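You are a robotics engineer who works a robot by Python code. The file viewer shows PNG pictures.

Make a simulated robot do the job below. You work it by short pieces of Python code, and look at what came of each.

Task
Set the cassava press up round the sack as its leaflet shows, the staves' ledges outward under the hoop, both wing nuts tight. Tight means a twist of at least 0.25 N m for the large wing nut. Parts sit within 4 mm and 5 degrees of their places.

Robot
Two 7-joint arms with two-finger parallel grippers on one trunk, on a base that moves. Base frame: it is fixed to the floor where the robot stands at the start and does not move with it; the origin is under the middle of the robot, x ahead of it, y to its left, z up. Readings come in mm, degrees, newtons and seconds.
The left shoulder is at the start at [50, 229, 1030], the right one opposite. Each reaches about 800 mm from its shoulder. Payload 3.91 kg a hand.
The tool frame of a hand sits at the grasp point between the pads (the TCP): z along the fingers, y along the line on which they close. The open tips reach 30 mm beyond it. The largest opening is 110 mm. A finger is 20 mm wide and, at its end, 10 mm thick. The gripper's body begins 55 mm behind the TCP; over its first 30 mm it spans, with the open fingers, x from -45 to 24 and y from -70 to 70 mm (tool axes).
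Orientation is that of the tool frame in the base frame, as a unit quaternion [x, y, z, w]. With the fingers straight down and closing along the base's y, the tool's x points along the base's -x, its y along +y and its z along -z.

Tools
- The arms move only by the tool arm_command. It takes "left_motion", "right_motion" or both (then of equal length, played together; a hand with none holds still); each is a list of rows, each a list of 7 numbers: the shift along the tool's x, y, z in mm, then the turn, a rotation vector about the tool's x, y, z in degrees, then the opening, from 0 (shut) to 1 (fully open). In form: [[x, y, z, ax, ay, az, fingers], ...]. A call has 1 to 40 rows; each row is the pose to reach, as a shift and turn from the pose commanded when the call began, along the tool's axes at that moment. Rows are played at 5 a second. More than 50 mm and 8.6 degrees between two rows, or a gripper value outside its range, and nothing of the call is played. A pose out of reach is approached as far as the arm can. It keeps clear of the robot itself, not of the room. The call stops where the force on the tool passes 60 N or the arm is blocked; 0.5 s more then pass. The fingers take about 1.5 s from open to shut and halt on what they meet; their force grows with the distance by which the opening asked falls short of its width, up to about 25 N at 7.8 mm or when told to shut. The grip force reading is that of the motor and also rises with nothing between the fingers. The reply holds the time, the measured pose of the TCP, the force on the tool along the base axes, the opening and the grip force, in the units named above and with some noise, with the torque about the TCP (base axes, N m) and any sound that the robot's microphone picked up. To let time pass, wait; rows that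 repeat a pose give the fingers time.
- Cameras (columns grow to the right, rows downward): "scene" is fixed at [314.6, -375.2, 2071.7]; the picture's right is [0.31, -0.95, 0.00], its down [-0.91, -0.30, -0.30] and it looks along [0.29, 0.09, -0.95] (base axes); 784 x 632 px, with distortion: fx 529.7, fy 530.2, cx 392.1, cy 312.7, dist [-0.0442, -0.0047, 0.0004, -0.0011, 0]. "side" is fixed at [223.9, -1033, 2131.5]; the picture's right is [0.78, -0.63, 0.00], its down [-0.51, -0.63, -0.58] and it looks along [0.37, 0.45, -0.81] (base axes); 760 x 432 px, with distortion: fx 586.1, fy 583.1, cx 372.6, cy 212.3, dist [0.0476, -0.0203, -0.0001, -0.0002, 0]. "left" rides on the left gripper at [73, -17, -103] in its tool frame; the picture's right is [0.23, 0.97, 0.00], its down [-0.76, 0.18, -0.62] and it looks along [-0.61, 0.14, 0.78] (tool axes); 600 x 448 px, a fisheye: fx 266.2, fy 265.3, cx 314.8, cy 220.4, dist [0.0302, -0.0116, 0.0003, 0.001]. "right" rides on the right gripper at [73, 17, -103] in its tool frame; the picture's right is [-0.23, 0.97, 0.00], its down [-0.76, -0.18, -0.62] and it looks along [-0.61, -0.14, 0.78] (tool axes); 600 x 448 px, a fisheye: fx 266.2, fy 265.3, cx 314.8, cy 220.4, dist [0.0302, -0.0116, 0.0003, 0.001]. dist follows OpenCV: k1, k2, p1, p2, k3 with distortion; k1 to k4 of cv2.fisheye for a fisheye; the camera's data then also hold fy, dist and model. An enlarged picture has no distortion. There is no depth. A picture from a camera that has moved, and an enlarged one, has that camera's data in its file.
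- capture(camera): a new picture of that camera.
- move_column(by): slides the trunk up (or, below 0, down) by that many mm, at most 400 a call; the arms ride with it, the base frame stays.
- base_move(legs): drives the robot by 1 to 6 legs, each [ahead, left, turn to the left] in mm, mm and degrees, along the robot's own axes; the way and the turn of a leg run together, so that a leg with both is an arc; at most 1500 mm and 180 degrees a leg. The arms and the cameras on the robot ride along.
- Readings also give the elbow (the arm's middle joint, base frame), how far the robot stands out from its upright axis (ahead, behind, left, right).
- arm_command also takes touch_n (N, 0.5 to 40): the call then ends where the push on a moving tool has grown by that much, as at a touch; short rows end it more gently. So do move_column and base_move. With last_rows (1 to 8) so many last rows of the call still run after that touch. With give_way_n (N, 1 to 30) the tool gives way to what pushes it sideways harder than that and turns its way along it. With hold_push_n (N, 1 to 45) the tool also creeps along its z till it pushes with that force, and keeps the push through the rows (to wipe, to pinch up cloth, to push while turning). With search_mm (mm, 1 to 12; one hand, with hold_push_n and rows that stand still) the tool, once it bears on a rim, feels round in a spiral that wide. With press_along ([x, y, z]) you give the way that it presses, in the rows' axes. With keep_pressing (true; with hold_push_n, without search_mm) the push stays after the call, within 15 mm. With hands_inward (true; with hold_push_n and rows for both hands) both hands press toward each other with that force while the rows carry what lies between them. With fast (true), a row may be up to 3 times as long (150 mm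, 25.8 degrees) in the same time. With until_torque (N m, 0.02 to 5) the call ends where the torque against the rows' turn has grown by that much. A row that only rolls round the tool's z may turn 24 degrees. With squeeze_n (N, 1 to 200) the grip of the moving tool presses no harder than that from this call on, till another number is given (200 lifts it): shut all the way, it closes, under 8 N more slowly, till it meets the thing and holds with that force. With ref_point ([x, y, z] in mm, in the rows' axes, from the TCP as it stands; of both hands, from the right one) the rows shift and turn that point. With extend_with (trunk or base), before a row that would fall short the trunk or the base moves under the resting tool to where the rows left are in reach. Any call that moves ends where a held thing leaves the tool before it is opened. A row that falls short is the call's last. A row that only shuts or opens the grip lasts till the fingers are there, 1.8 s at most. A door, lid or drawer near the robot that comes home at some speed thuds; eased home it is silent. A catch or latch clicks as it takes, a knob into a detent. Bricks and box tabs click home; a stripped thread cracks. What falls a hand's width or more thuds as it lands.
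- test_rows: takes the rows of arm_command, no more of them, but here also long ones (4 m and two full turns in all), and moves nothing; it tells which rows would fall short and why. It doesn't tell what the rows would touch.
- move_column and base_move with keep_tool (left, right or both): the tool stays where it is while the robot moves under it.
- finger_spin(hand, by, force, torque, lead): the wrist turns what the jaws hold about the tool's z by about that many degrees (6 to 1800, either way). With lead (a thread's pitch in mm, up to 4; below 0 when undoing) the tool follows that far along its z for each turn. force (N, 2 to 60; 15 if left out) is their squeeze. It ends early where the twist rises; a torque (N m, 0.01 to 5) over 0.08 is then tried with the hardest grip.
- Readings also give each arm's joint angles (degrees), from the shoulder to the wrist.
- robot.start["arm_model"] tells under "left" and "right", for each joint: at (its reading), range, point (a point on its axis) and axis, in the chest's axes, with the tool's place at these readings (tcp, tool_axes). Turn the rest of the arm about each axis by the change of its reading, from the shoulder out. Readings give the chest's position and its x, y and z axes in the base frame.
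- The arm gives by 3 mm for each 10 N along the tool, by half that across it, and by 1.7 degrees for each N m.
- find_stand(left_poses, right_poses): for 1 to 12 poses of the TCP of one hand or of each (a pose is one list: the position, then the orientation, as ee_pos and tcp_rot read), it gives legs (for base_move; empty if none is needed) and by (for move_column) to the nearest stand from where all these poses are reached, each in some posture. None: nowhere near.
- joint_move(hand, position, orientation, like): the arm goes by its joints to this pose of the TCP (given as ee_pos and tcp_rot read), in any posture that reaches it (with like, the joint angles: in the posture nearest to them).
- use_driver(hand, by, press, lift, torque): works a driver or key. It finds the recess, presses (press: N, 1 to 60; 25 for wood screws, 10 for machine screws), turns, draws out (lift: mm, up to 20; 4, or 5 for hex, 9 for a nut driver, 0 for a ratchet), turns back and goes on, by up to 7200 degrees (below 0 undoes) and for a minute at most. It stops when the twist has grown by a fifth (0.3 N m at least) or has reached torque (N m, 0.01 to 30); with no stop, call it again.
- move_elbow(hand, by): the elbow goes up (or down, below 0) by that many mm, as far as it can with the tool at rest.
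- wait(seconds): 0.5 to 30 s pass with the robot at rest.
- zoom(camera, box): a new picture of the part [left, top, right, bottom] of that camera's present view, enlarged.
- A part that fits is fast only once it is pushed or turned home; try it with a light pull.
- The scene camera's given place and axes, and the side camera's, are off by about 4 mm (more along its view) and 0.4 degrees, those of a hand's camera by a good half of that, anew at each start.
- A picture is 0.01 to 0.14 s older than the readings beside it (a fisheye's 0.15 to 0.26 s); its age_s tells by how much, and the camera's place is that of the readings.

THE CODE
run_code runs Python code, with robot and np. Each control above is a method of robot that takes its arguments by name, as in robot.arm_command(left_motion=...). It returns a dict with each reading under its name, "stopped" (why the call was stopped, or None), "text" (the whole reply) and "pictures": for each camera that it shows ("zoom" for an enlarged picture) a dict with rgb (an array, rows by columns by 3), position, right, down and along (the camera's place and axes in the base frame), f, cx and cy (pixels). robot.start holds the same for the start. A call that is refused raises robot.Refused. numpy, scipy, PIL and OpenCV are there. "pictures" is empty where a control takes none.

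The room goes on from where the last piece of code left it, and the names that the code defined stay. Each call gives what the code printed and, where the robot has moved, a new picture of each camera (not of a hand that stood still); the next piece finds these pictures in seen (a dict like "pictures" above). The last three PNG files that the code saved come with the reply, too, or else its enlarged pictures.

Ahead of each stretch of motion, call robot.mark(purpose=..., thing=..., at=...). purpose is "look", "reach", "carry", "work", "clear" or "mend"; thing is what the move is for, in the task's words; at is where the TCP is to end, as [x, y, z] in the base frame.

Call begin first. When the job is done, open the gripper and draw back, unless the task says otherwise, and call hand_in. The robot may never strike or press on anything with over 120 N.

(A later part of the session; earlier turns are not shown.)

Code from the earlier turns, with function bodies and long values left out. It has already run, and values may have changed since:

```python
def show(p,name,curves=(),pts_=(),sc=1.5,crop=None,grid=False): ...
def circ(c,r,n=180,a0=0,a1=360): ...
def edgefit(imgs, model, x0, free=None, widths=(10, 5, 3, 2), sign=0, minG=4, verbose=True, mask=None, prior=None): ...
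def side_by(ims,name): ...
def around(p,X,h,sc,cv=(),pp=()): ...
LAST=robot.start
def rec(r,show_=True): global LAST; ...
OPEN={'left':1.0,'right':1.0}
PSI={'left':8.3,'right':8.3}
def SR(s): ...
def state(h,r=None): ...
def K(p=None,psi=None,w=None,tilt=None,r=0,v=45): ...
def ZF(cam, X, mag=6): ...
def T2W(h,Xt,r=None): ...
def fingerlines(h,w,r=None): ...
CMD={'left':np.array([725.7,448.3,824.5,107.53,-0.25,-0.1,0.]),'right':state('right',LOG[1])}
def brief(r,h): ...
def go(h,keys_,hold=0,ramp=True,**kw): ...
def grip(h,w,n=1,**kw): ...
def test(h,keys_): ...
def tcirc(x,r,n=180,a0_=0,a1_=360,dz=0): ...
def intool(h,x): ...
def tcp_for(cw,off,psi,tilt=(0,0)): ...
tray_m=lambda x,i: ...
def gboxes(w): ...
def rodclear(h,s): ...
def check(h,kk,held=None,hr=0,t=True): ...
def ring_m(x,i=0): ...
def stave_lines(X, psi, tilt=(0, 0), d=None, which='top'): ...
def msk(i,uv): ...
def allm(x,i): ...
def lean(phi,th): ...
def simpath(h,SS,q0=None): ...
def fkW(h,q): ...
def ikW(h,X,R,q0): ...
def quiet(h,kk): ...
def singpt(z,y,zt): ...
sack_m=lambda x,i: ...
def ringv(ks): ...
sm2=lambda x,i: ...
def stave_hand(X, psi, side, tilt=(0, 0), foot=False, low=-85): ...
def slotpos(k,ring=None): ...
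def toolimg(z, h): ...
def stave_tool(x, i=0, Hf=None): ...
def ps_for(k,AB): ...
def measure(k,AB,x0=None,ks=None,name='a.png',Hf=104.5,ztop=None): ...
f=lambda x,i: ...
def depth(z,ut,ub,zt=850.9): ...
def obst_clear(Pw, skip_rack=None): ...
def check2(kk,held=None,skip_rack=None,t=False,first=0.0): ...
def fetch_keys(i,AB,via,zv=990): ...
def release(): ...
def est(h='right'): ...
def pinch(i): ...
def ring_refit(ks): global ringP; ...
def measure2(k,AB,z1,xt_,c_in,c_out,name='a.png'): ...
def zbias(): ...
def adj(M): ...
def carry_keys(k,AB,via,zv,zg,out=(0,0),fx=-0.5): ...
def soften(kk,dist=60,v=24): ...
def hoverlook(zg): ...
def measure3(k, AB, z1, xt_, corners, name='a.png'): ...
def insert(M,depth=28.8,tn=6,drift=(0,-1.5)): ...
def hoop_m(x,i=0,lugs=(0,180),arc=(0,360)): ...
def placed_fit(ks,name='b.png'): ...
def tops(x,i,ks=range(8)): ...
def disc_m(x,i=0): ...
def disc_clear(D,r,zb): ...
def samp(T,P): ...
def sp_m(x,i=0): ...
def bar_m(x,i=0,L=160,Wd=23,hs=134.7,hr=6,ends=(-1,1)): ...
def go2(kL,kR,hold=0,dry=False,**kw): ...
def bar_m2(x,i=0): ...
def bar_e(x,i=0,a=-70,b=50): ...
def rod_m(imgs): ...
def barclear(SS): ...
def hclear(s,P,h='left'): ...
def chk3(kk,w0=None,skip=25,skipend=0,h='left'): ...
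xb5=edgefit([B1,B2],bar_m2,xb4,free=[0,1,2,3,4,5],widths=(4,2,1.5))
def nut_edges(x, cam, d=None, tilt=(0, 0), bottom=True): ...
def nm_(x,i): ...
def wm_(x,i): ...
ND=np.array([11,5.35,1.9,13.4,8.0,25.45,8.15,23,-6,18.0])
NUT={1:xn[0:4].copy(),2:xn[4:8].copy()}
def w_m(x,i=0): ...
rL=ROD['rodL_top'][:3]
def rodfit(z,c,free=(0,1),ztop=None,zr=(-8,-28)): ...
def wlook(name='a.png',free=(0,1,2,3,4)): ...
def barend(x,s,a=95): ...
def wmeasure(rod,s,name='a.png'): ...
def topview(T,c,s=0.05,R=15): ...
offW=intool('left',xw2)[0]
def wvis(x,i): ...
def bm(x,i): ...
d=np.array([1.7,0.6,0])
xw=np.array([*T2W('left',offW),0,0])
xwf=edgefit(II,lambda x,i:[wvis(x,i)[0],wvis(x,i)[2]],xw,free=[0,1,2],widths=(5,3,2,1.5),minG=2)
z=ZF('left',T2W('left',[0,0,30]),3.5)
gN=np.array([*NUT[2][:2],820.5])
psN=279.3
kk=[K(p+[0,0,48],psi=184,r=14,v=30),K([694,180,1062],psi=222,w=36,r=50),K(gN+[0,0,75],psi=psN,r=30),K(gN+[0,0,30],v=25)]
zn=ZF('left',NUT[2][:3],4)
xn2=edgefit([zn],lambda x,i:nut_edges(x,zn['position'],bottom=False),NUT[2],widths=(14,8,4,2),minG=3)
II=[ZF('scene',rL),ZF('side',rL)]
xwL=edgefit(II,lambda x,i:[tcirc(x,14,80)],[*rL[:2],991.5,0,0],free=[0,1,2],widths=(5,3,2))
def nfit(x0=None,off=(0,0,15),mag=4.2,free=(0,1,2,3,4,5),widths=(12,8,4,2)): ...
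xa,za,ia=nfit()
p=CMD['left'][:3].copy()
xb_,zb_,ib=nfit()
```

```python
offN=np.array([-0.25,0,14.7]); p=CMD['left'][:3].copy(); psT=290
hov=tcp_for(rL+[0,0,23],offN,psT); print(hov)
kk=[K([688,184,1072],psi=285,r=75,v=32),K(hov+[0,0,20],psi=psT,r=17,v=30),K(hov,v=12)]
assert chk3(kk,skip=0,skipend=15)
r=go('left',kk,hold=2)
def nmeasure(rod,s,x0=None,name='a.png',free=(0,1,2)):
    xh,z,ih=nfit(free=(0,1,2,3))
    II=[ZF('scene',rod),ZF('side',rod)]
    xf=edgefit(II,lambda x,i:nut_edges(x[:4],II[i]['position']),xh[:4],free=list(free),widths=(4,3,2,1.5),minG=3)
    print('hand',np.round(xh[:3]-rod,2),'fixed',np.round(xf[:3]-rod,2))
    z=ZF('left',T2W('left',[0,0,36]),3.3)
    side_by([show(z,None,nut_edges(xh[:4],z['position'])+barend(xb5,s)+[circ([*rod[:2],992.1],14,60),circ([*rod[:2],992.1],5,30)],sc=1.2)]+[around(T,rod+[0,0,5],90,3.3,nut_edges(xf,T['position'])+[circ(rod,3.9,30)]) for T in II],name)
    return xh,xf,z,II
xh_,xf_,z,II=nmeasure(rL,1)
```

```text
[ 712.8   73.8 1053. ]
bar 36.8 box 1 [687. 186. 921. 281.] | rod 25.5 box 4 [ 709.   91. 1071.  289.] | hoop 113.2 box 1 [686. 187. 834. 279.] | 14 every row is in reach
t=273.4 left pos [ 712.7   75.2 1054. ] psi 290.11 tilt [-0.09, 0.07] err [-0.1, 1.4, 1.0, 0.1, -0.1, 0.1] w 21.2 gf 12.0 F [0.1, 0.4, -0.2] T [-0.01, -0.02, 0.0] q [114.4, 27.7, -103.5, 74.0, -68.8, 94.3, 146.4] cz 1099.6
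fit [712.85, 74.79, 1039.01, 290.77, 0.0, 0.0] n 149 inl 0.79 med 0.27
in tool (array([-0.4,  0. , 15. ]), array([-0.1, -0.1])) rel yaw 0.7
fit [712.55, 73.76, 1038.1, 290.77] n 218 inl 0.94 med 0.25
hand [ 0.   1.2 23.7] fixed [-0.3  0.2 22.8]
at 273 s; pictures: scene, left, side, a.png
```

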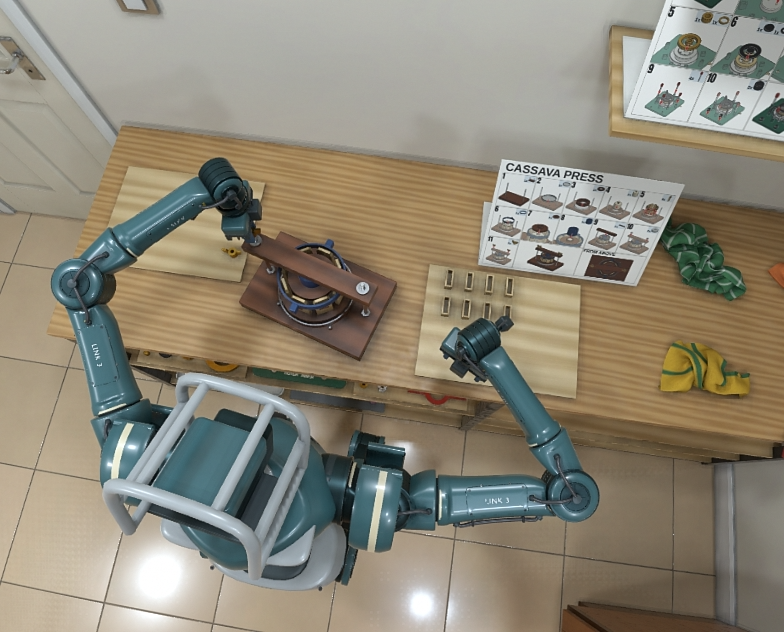

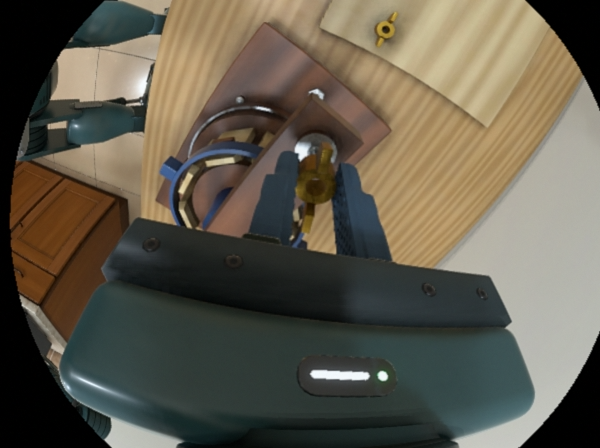

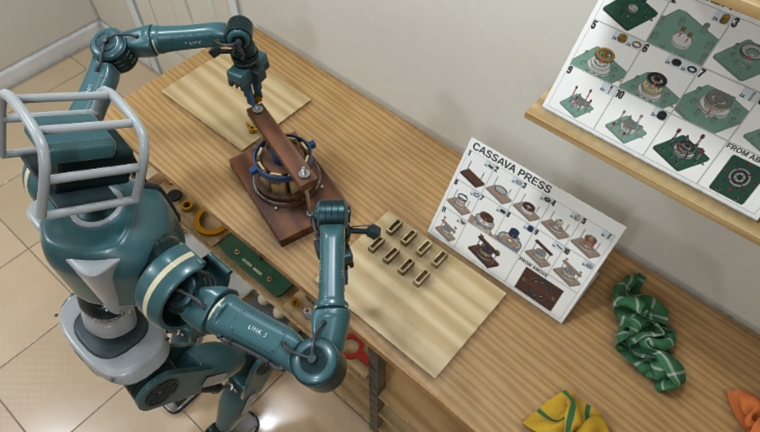

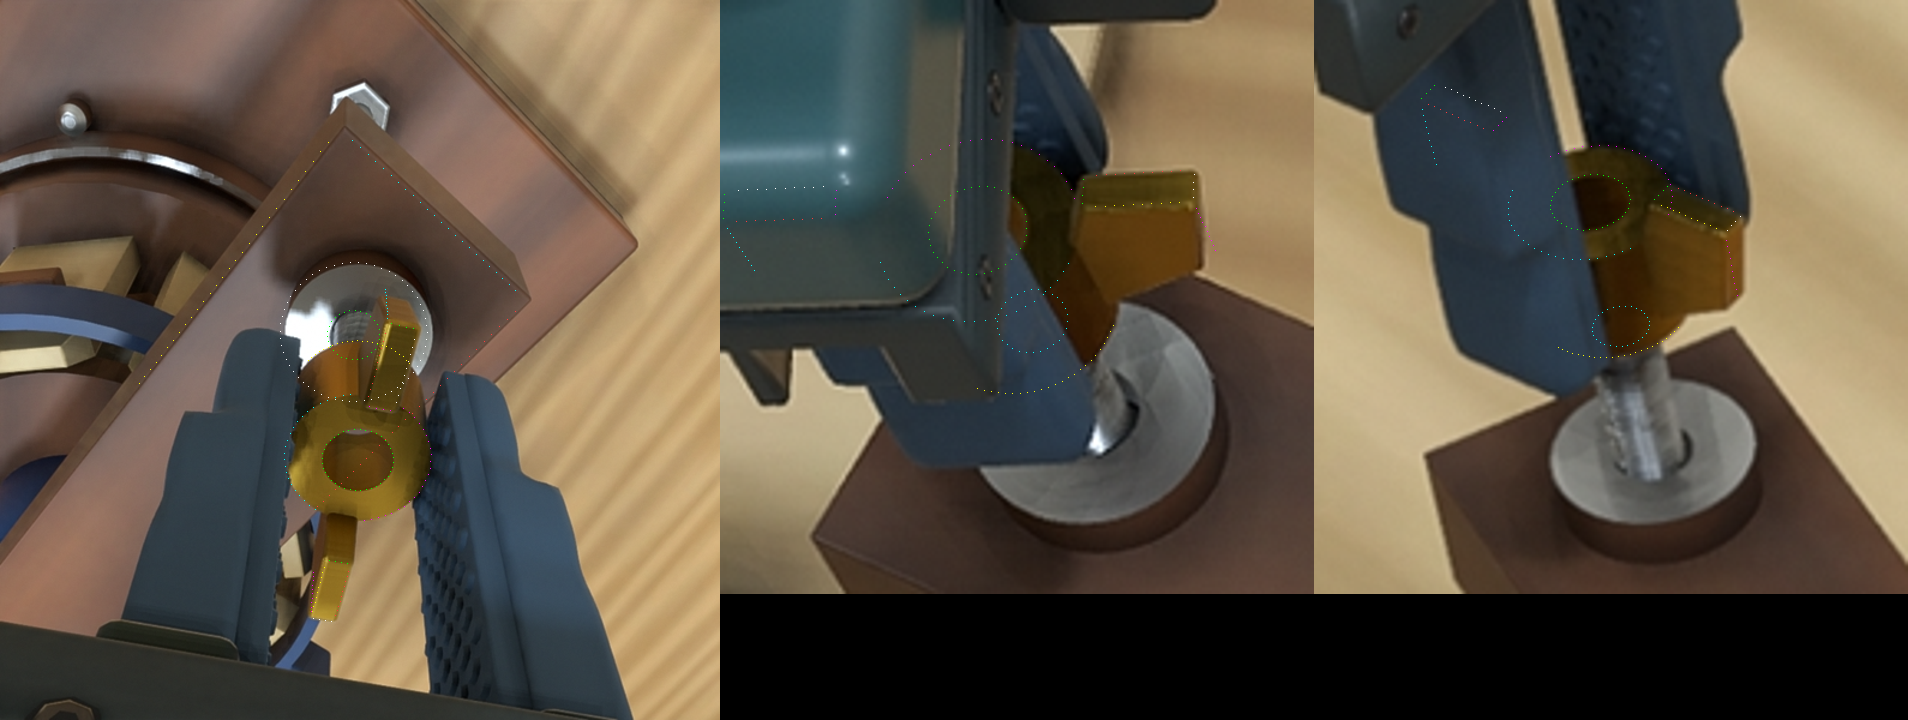

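```python
p=CMD['left'][:3].copy(); d=np.array([0.2,-0.2,0])
r=go('left',[K(p+d+[0,0,-4],v=3),K(p+d+[0,0,-22],v=2)],ramp=False,touch_n=3)
xh_,xf_,z,II=nmeasure(rL,1); print('nut bottom below rod top',18-(xf_[2]-rL[2]))
```

```text
t=275.9 left pos [ 712.9   74.  1031.8] psi 290.20 tilt [0.16, 0.03] err [-0.1, 0.4, 0.8, 0.2, 0.2, 0.0] w 21.7 gf 12.7 F [1.9, 1.4, -0.8] T [0.13, -0.02, -0.02] q [112.6, 28.3, -104.2, 75.9, -70.1, 92.0, 147.3] cz 1099.6
fit [713.1, 73.59, 1016.7, 290.05, 0.0, 0.0] n 139 inl 0.86 med 0.25
in tool (array([-0.5,  0. , 15.1]), array([0.2, 0. ])) rel yaw -0.2
fit [713.02, 73.71, 1015.93, 290.05] n 199 inl 0.88 med 0.28
hand [0.2 0.1 1.4] fixed [0.2 0.2 0.7]
nut bottom below rod top 17.344001642844887
at 276 s; pictures: scene, left, side, a.png
```

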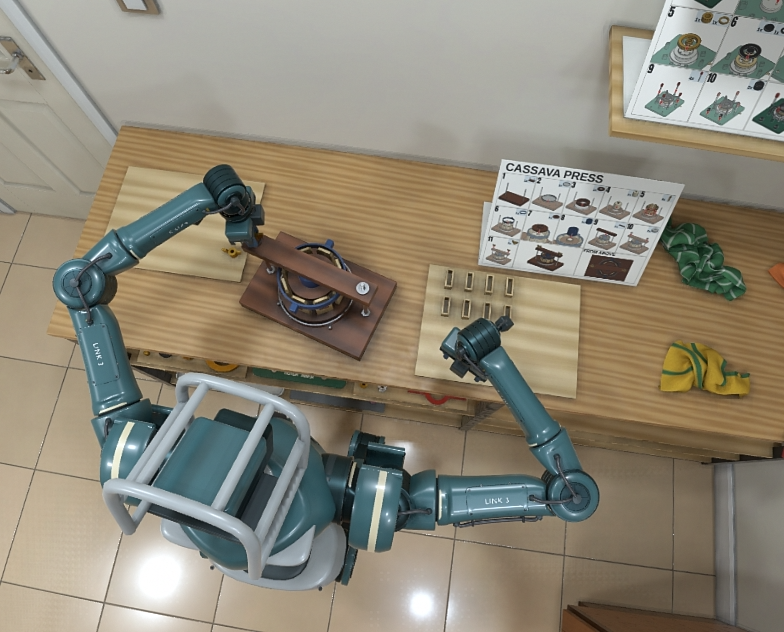

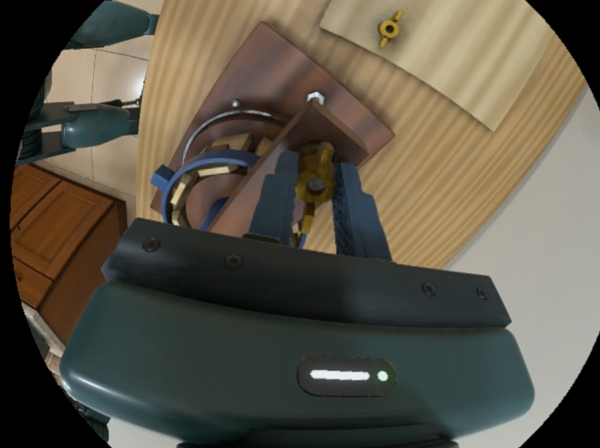

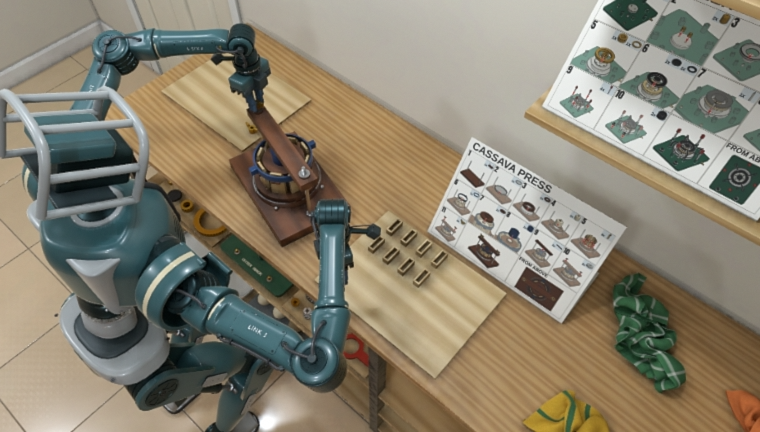

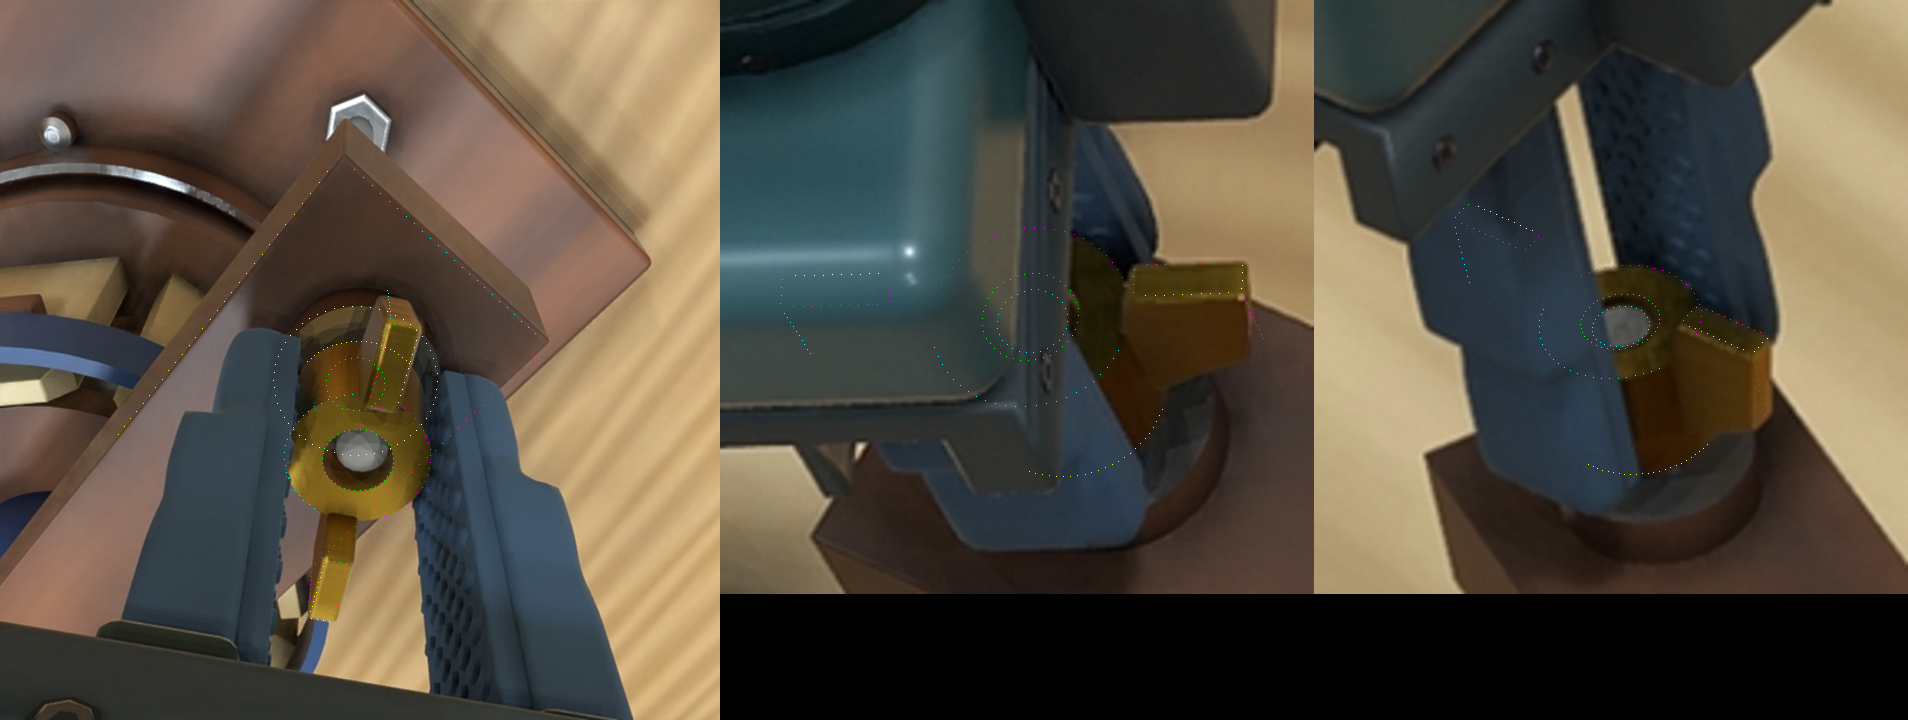

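```python
print(LAST['text'][-400:])
p=CMD['left'][:3].copy()
r=go('left',[K(p+[0,0,-3.5],v=1.2)],ramp=False,touch_n=3)
xh_,xf_,z,II=nmeasure(rL,1); print('nut bottom below rod top',18-(xf_[2]-rL[2]))
```

```text
24.8, -79.4, 98.5, 71.8]
right_elbow: [394.8, -672.0, 1124.4]
left joints allow a turn about the tool's z of: [320.0, -40.0]
trunk travel left (down, up): [-322.0, 181.0]
robot x, y, heading: [204.6, -155.4, 8.4]
stands out: [596.0, 295.0, 429.0, 596.0]
chest position: [205.0, -159.2, 1099.6]
chest axes: [[0.9895, 0.1442, -0.0003], [-0.1442, 0.9895, -0.0002], [0.0002, 0.0002, 1.0]]
stops so far: 1
   (cmd reset) stopped in row 3 (left hand): the force on the tool changed by as much as was asked; the commanded pose now lies on the row's line, as far along as the tool got
t=277.0 left pos [ 712.9   74.  1031.8] psi 290.20 tilt [0.16, 0.03] err [0.0, 0.0, 0.0, 0.0, 0.0, 0.0] w 21.7 gf 12.0 F [0.0, 0.8, 0.5] T [0.1, 0.01, 0.03] q [112.6, 28.3, -104.2, 75.8, -70.1, 92.0, 147.3] cz 1099.6
   ! stopped in row 3 (left hand): the force on the tool changed by as much as was asked; the commanded pose now lies on the row's line, as far along as the tool got
fit [713.12, 73.71, 1016.43, 290.47, 0.0, 0.0] n 147 inl 0.86 med 0.25
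in tool (array([-0.4,  0.1, 15.4]), array([0.2, 0. ])) rel yaw 0.3
fit [712.98, 73.67, 1015.93, 290.47] n 196 inl 0.9 med 0.3
hand [0.3 0.2 1.1] fixed [0.1 0.1 0.7]
nut bottom below rod top 17.344517010956793
at 277 s; pictures: scene, side, a.png
```

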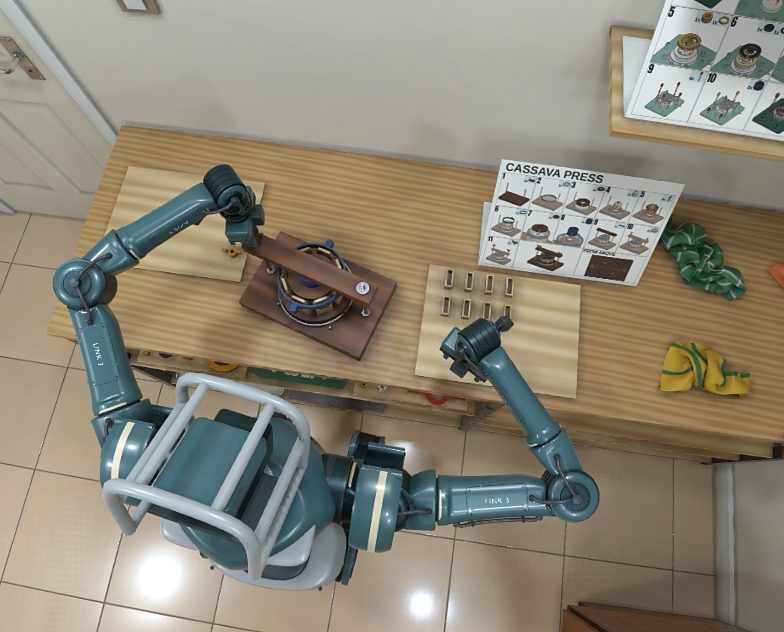

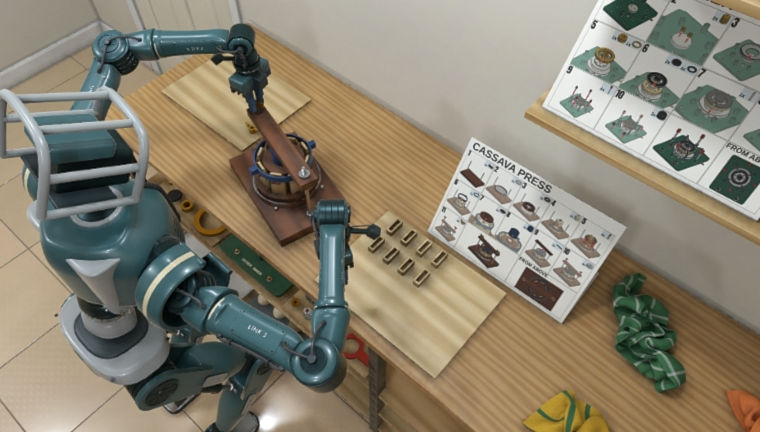

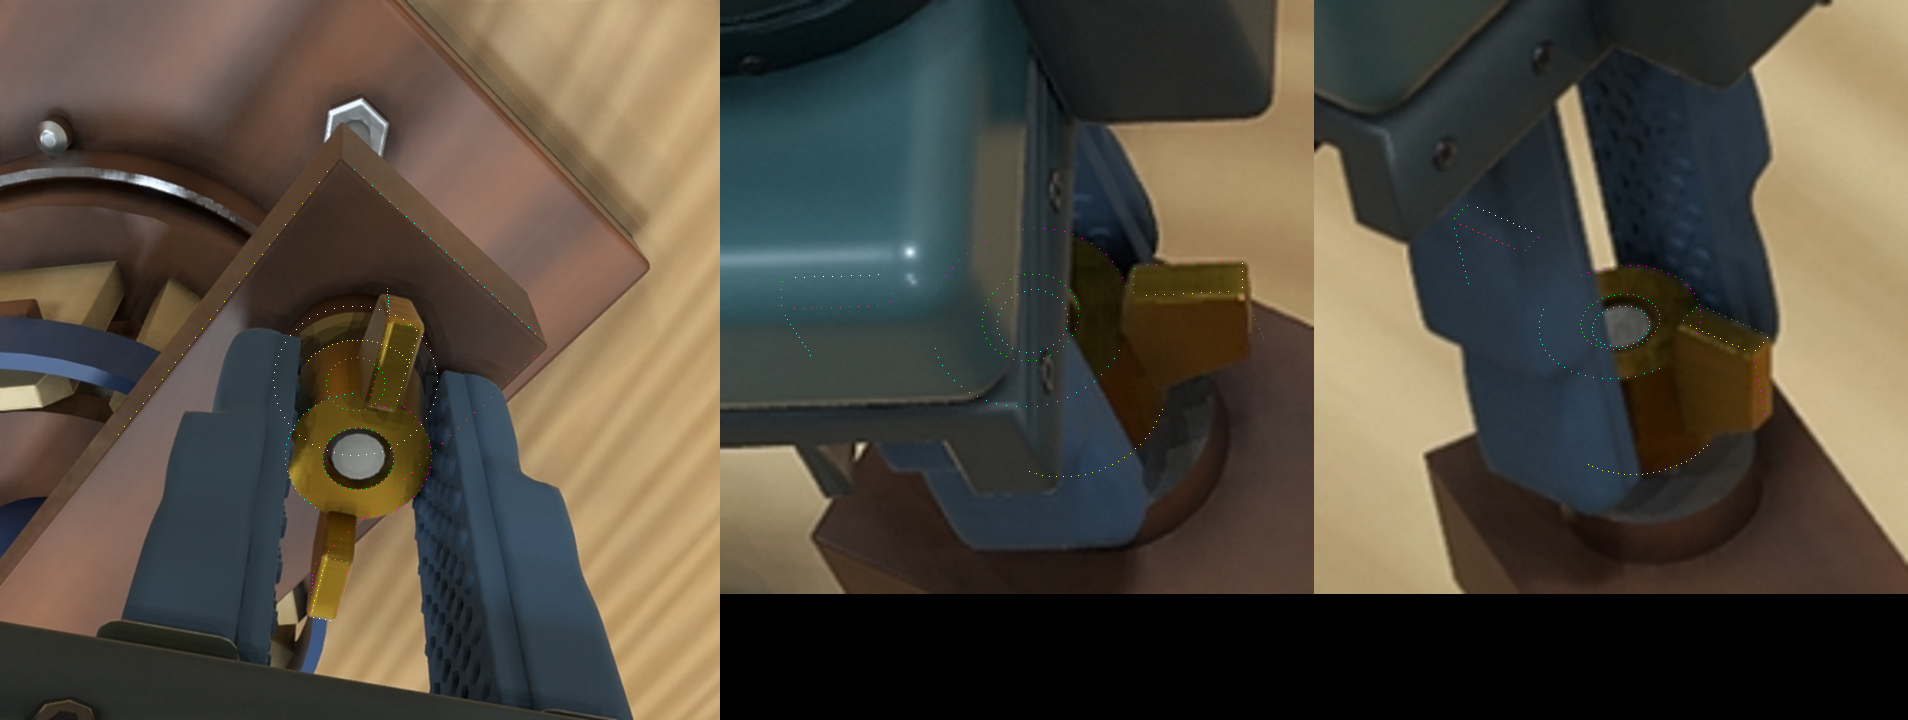

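```python
def rollrows(deg,dz,w,step=22,pre=0):
    n=int(np.ceil(abs(deg)/step+0.9)); wv=np.ones(n); 
    if n>=3: wv[0]=0.6; wv[-1]=0.5
    f=np.cumsum(wv)/wv.sum()
    return [[0,0,round(float(dz*t+pre*min(1,(i+1)/2)),3),0,0,round(float(deg*t),3),w] for i,t in enumerate(f)]
def doroll(rows,**kw):
    r=robot.arm_command(left_motion=rows,**kw); rec(r,False); OPEN['left']=rows[-1][6]
    q=r['left_joint angles'][6]; PSI['left']=q+PJ
    if r['stopped']: CMD['left']=state('left'); print('   (cmd reset)')
    else:
        s=CMD['left']; s[:3]+=SR(s)@np.array(rows[-1][:3]); s[3]-=rows[-1][5]; s[6]=rows[-1][6]
    brief(r,'left'); return r
PJ=state('left')[3]-LAST['left_joint angles'][6]; print(PJ)
rows=rollrows(300,1.25,0,pre=0.6); print(rows); print(robot.test_rows(left_motion=rows)['text'])
robot.mark(purpose='work',thing='wing nut',at=[rL[0],rL[1],1026])
r=doroll(rows,until_torque=0.15)
xh_,xf_,z,II=nmeasure(rL,1); print('nut bottom below rod top',18-(xf_[2]-rL[2]))
```

```text
142.90375287794097
[[0, 0, 0.353, 0, 0, 12.766, 0], [0, 0, 0.742, 0, 0, 34.043, 0], [0, 0, 0.83, 0, 0, 55.319, 0], [0, 0, 0.919, 0, 0, 76.596, 0], [0, 0, 1.008, 0, 0, 97.872, 0], [0, 0, 1.096, 0, 0, 119.149, 0], [0, 0, 1.185, 0, 0, 140.426, 0], [0, 0, 1.274, 0, 0, 161.702, 0], [0, 0, 1.362, 0, 0, 182.979, 0], [0, 0, 1.451, 0, 0, 204.255, 0], [0, 0, 1.54, 0, 0, 225.532, 0], [0, 0, 1.628, 0, 0, 246.809, 0], [0, 0, 1.717, 0, 0, 268.085, 0], [0, 0, 1.806, 0, 0, 289.362, 0], [0, 0, 1.85, 0, 0, 300.0, 0]]
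every row is in reach
t=280.4 left pos [ 712.1   74.1 1030.4] psi -10.10 tilt [-0.12, -0.1] err [-0.8, 0.1, 0.4, -0.3, -0.3, -0.1] w 21.7 gf 12.4 F [-0.3, 1.6, 0.7] T [0.03, 0.01, 0.03] q [102.1, 29.3, -86.9, 76.1, -81.8, 101.0, -150.6] cz 1097.8
fit [712.56, 74.05, 1014.94, -9.63, 0.0, 0.0] n 140 inl 0.82 med 0.26
in tool (array([-0.4,  0.1, 15.5]), array([-0.1, -0.1])) rel yaw 0.5
fit [713.13, 73.77, 1014.13, -9.63] n 196 inl 0.86 med 0.53
hand [-0.3  0.5 -0.3] fixed [ 0.3  0.2 -1.1]
nut bottom below rod top 19.144759615104363
at 280 s; pictures: scene, left, side, a.png
```

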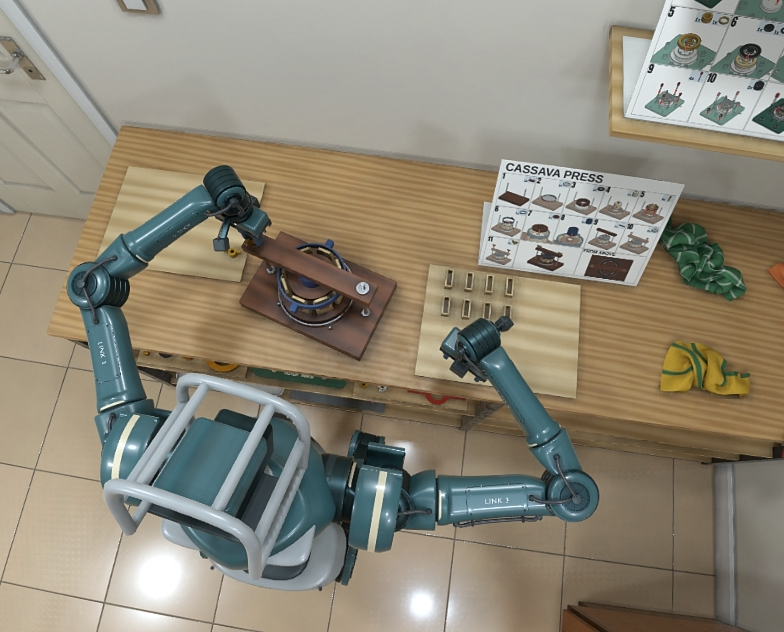

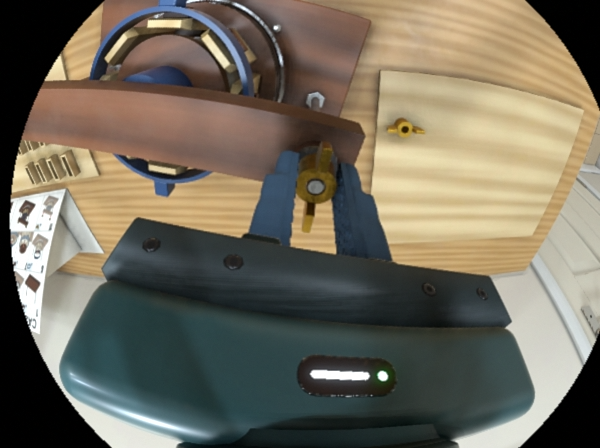

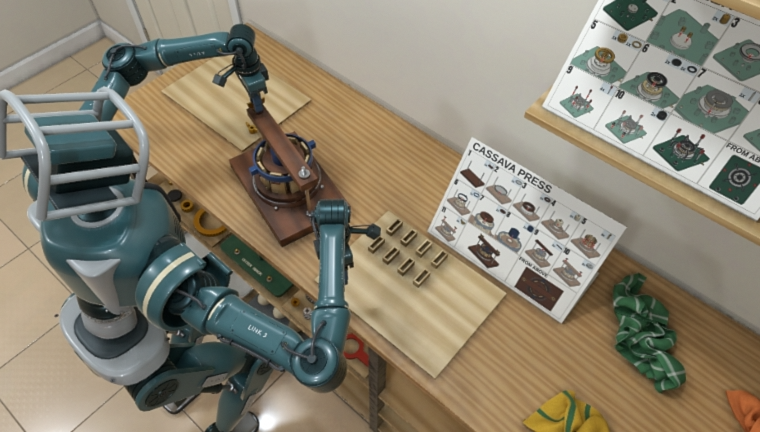

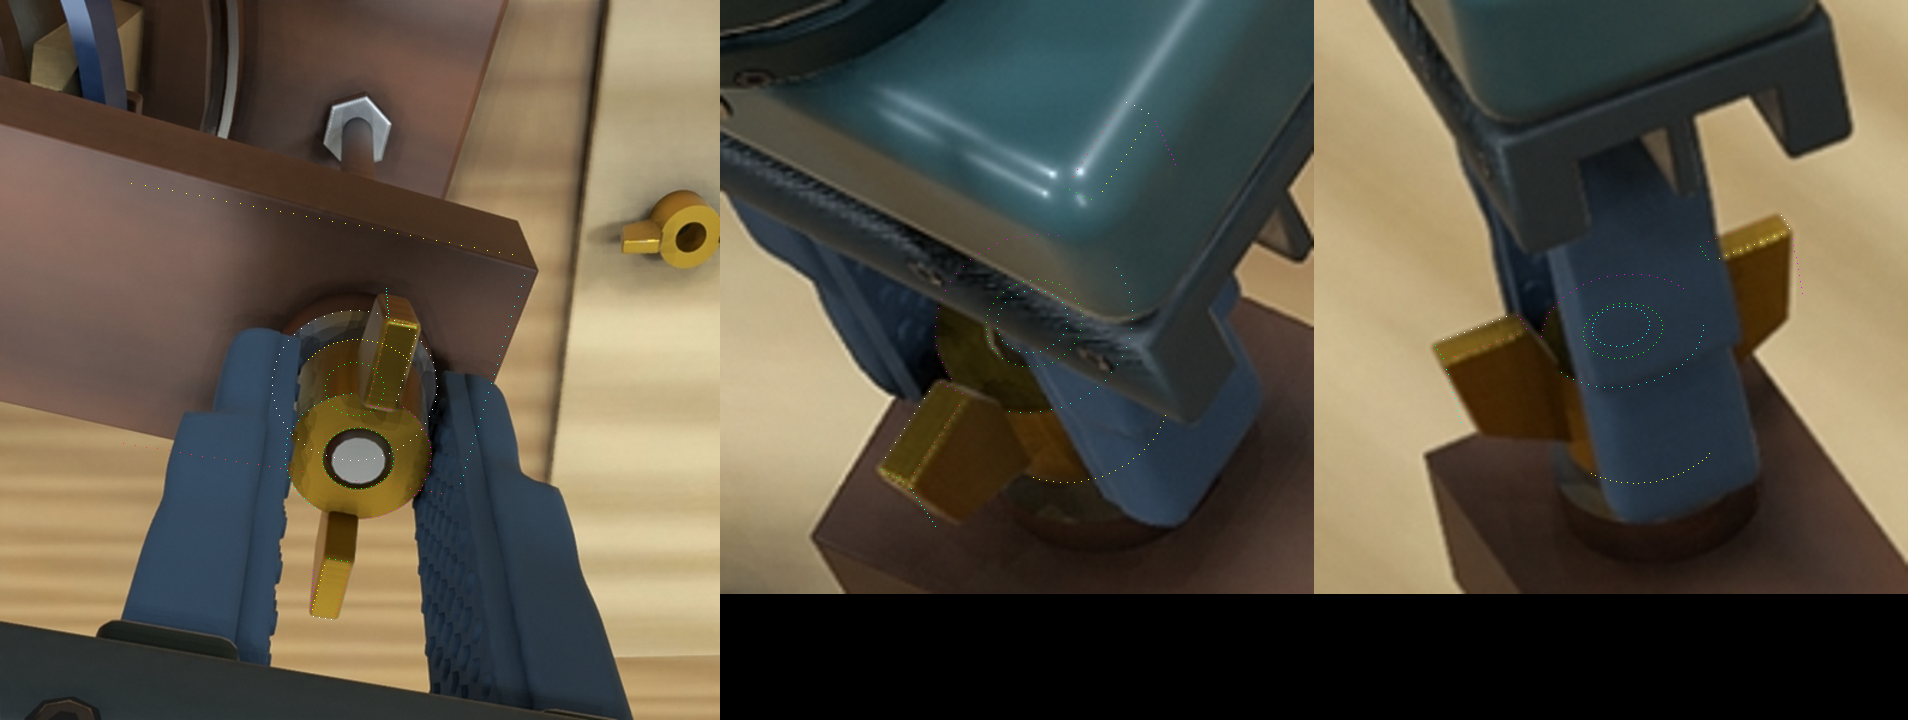

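```python
def depth(rod,name='a.png',d0=None):
    z=ZF('left',rod,6)
    def m(x,i): return [circ(x[:3],5.35,50),circ(x[:3]+[0,0,x[3]],x[4],50)]
    xh=nfit(x0=[rod[0],rod[1],rod[2]-(d0 or 0),NH,0,0],free=(0,1,2,3))[0]
    x=edgefit([z],lambda x,i:[circ(x[:3],5.35,50,)],xh[:3],free=[0,1],widths=(4,2),minG=2,verbose=False)
    best=edgefit([z],lambda y,i:[circ(np.r_[x[:2],x[2]+y[0]],y[1],60)],[d0 or 0,3.9],widths=(8,4,2),minG=5,sign=0)
    show(z,name,m(np.r_[x,best],0),sc=1.5); return best[0],xh
NH=-9.6
dd_,xh_=depth(rL,d0=0.6); print('rod tip above hub top',dd_,'gap to washer',rL[2]-dd_-18-992.15)
```

```text
fit [712.68, 74.02, 1014.75, -7.75, 0.0, 0.0] n 133 inl 0.87 med 0.28
in tool (array([-0.5,  0.1, 15.7]), array([-0.1, -0.1])) rel yaw 2.3
fit [0.47, 3.98] n 60 inl 1.0 med 0.24
rod tip above hub top 0.47115537135923236 gap to washer 4.6527109958946085
at 280 s; pictures: a.png
```

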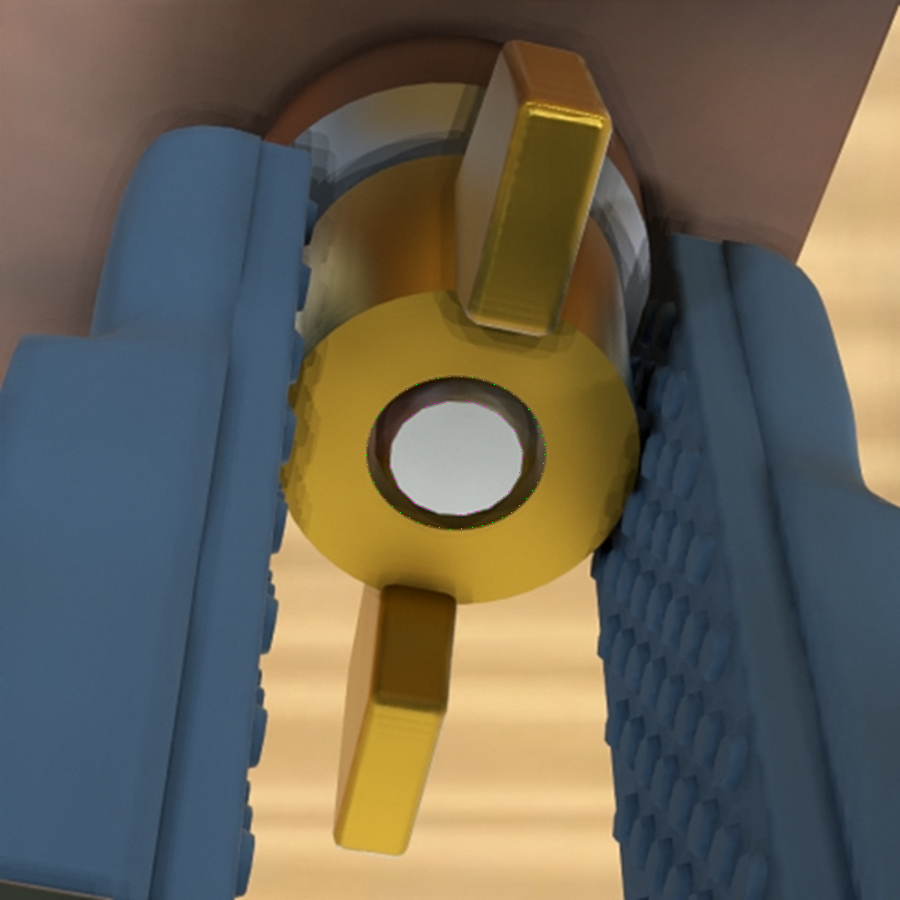

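```python
print([j['range'] for j in robot.start['arm_model']['left']['joints']] if 'joints' in robot.start['arm_model']['left'] else robot.start['arm_model']['left'].keys())
WO=59/110
def regrip(back,dxy=(0,0),dz=0,**kw):
    rr=rollrows(-back,dz,WO,step=23.5)
    rows=[[0,0,0,0,0,0,WO]]+rr+[rr[-1][:6]+[0]]
    t=robot.test_rows(left_motion=rows)['text']; assert 'every row' in t,t
    return doroll(rows,**kw)
def stroke(deg,ut=0.15,step=23.5):
    rows=rollrows(deg,deg/360*1.5,0,step=step)
    t=robot.test_rows(left_motion=rows)['text']; assert 'every row' in t,t
    return doroll(rows,until_torque=ut)
NH=-9.8
r=regrip(210)
dd_,xh_=depth(rL,'a.png',d0=0.5)
```

```text
dict_keys(['at', 'range', 'point', 'axis', 'slides', 'tcp', 'tool_axes'])
t=285.8 left pos [ 711.6   73.6 1029.1] psi 200.15 tilt [-0.11, -0.02] err [-1.3, -0.4, -0.9, -0.1, -0.3, -0.0] w 20.7 gf 12.5 F [-0.2, 0.3, 0.4] T [-0.01, 0.0, -0.01] q [108.0, 29.1, -96.8, 76.1, -75.2, 95.7, 58.6] cz 1099.4
fit [712.02, 73.65, 1014.65, -9.19, 0.0, 0.0] n 125 inl 0.93 med 0.25
in tool (array([ 0.4,  0.1, 14.4]), array([-0. ,  0.1])) rel yaw -209.3
fit [0.5, 3.98] n 60 inl 1.0 med 0.21
at 286 s; pictures: scene, left, side, a.png
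```

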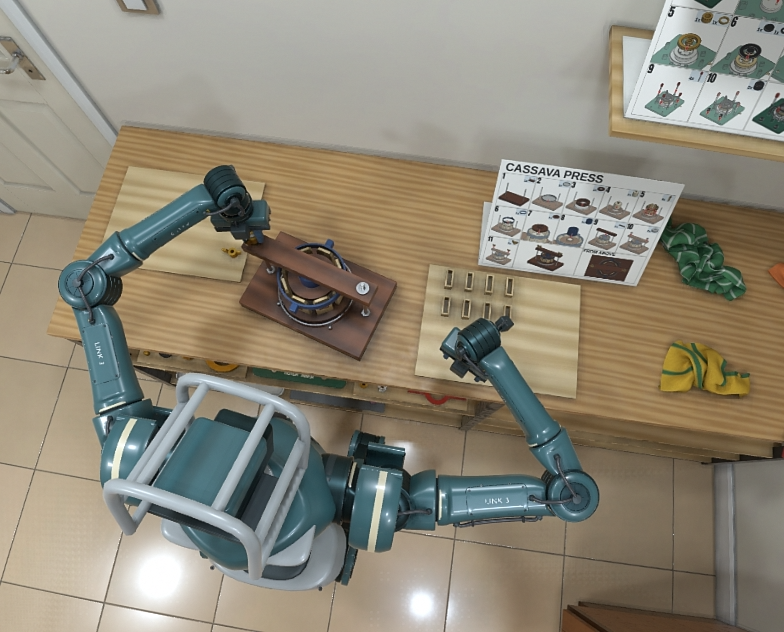

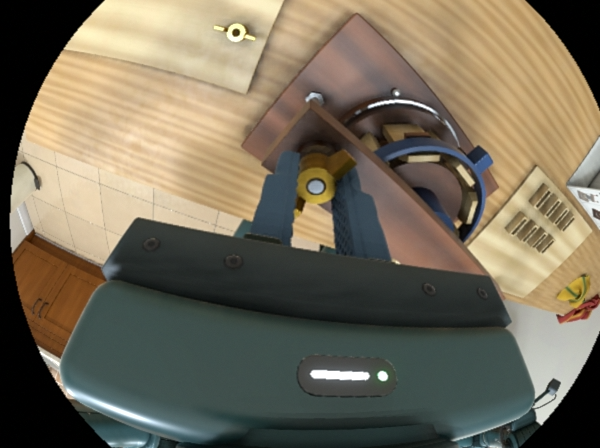

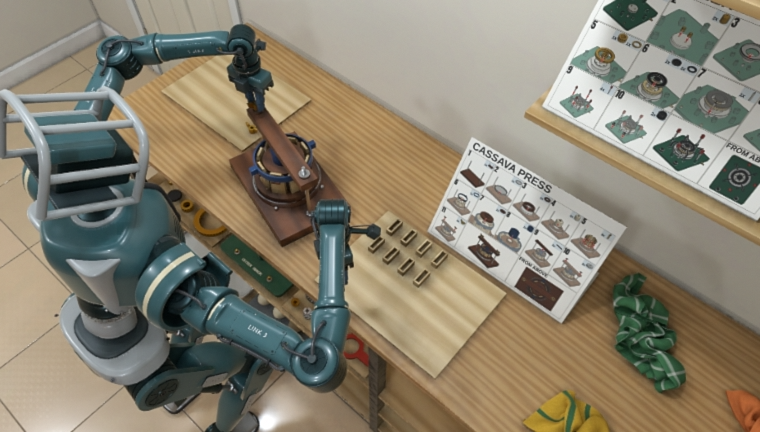

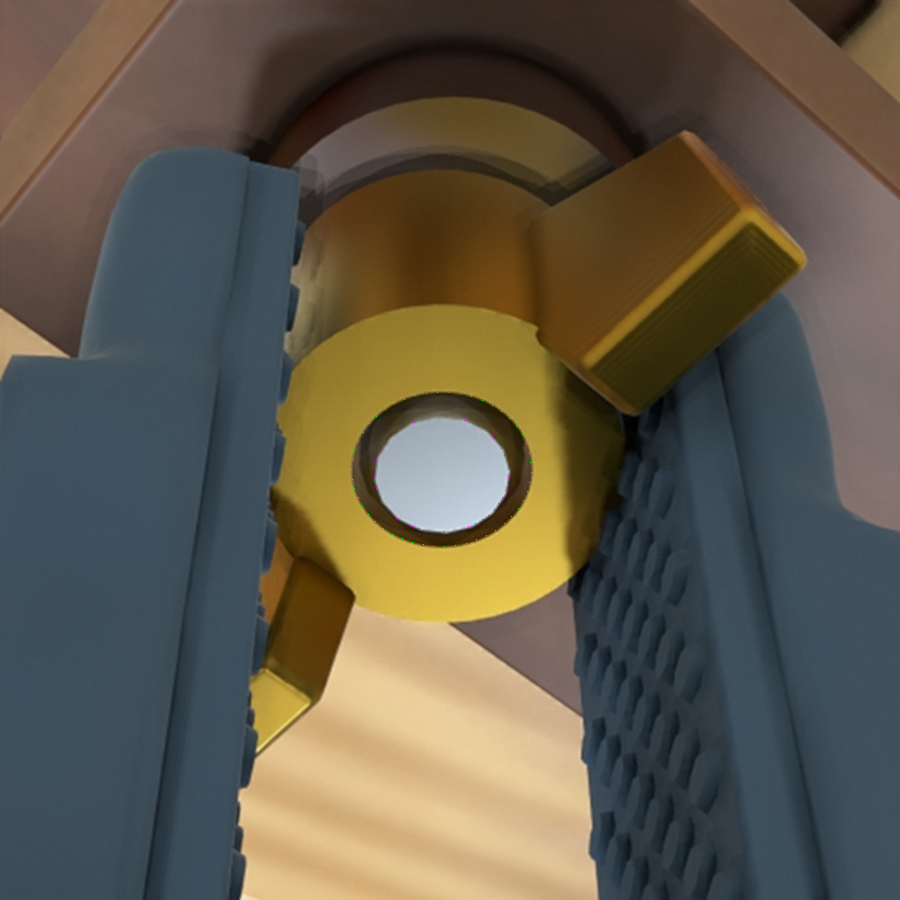

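```python
print(robot.start['arm_model']['left']['range'][-1])
r=stroke(222); NH-=222
assert not r['stopped']
dd_,xh_=depth(rL,None,d0=1.4); NH=xh_[3]
r=regrip(330,dz=-0.7)
r=stroke(330); NH-=330
assert not r['stopped']
dd_,xh_=depth(rL,'a.png',d0=2.8); NH=xh_[3]; print(dd_)
```

```text
[-172.0, 172.0]
t=288.5 left pos [ 713.8   74.8 1028. ] psi -22.15 tilt [0.07, -0.25] err [0.9, 0.8, -1.0, -0.4, -0.1, -0.3] w 20.1 gf 13.8 F [3.1, 0.5, 0.5] T [-0.05, 0.03, 0.02] q [101.3, 29.2, -86.1, 76.2, -82.8, 101.3, -162.3] cz 1099.8
fit [713.29, 75.06, 1013.72, -225.45, 0.0, 0.0] n 113 inl 0.87 med 0.21
in tool (array([ 0.6,  0. , 14.3]), array([-0.2,  0.2])) rel yaw -203.3
fit [1.43, 3.96] n 60 inl 1.0 med 0.24
t=294.8 left pos [ 712.8   74.4 1027.8] psi 307.95 tilt [0.06, -0.41] err [-0.1, 0.4, -1.9, -0.3, -0.1, -0.4] w 21.4 gf 11.8 F [4.0, 2.5, 0.3] T [0.0, 0.03, -0.02] q [112.2, 28.6, -104.0, 76.6, -70.7, 91.5, 165.6] cz 1101.4
t=298.5 left pos [ 713.4   74.1 1029. ] psi -22.49 tilt [0.07, -0.25] err [0.5, 0.1, 0.6, -0.7, -0.1, -0.3] w 20.1 gf 12.5 F [3.7, 0.5, -0.3] T [0.03, 0.03, 0.05] q [100.8, 29.1, -85.2, 76.0, -83.3, 101.9, -162.6] cz 1098.8
fit [712.43, 74.56, 1014.18, -551.63, 0.0, 0.0] n 100 inl 0.73 med 0.45
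in tool (array([ 1.1,  0. , 14.8]), array([-0.2,  0.2])) rel yaw -529.1
fit [2.51, 3.97] n 57 inl 1.0 med 0.22
2.5105223435478745
at 298 s; pictures: scene, left, side, a.png
```

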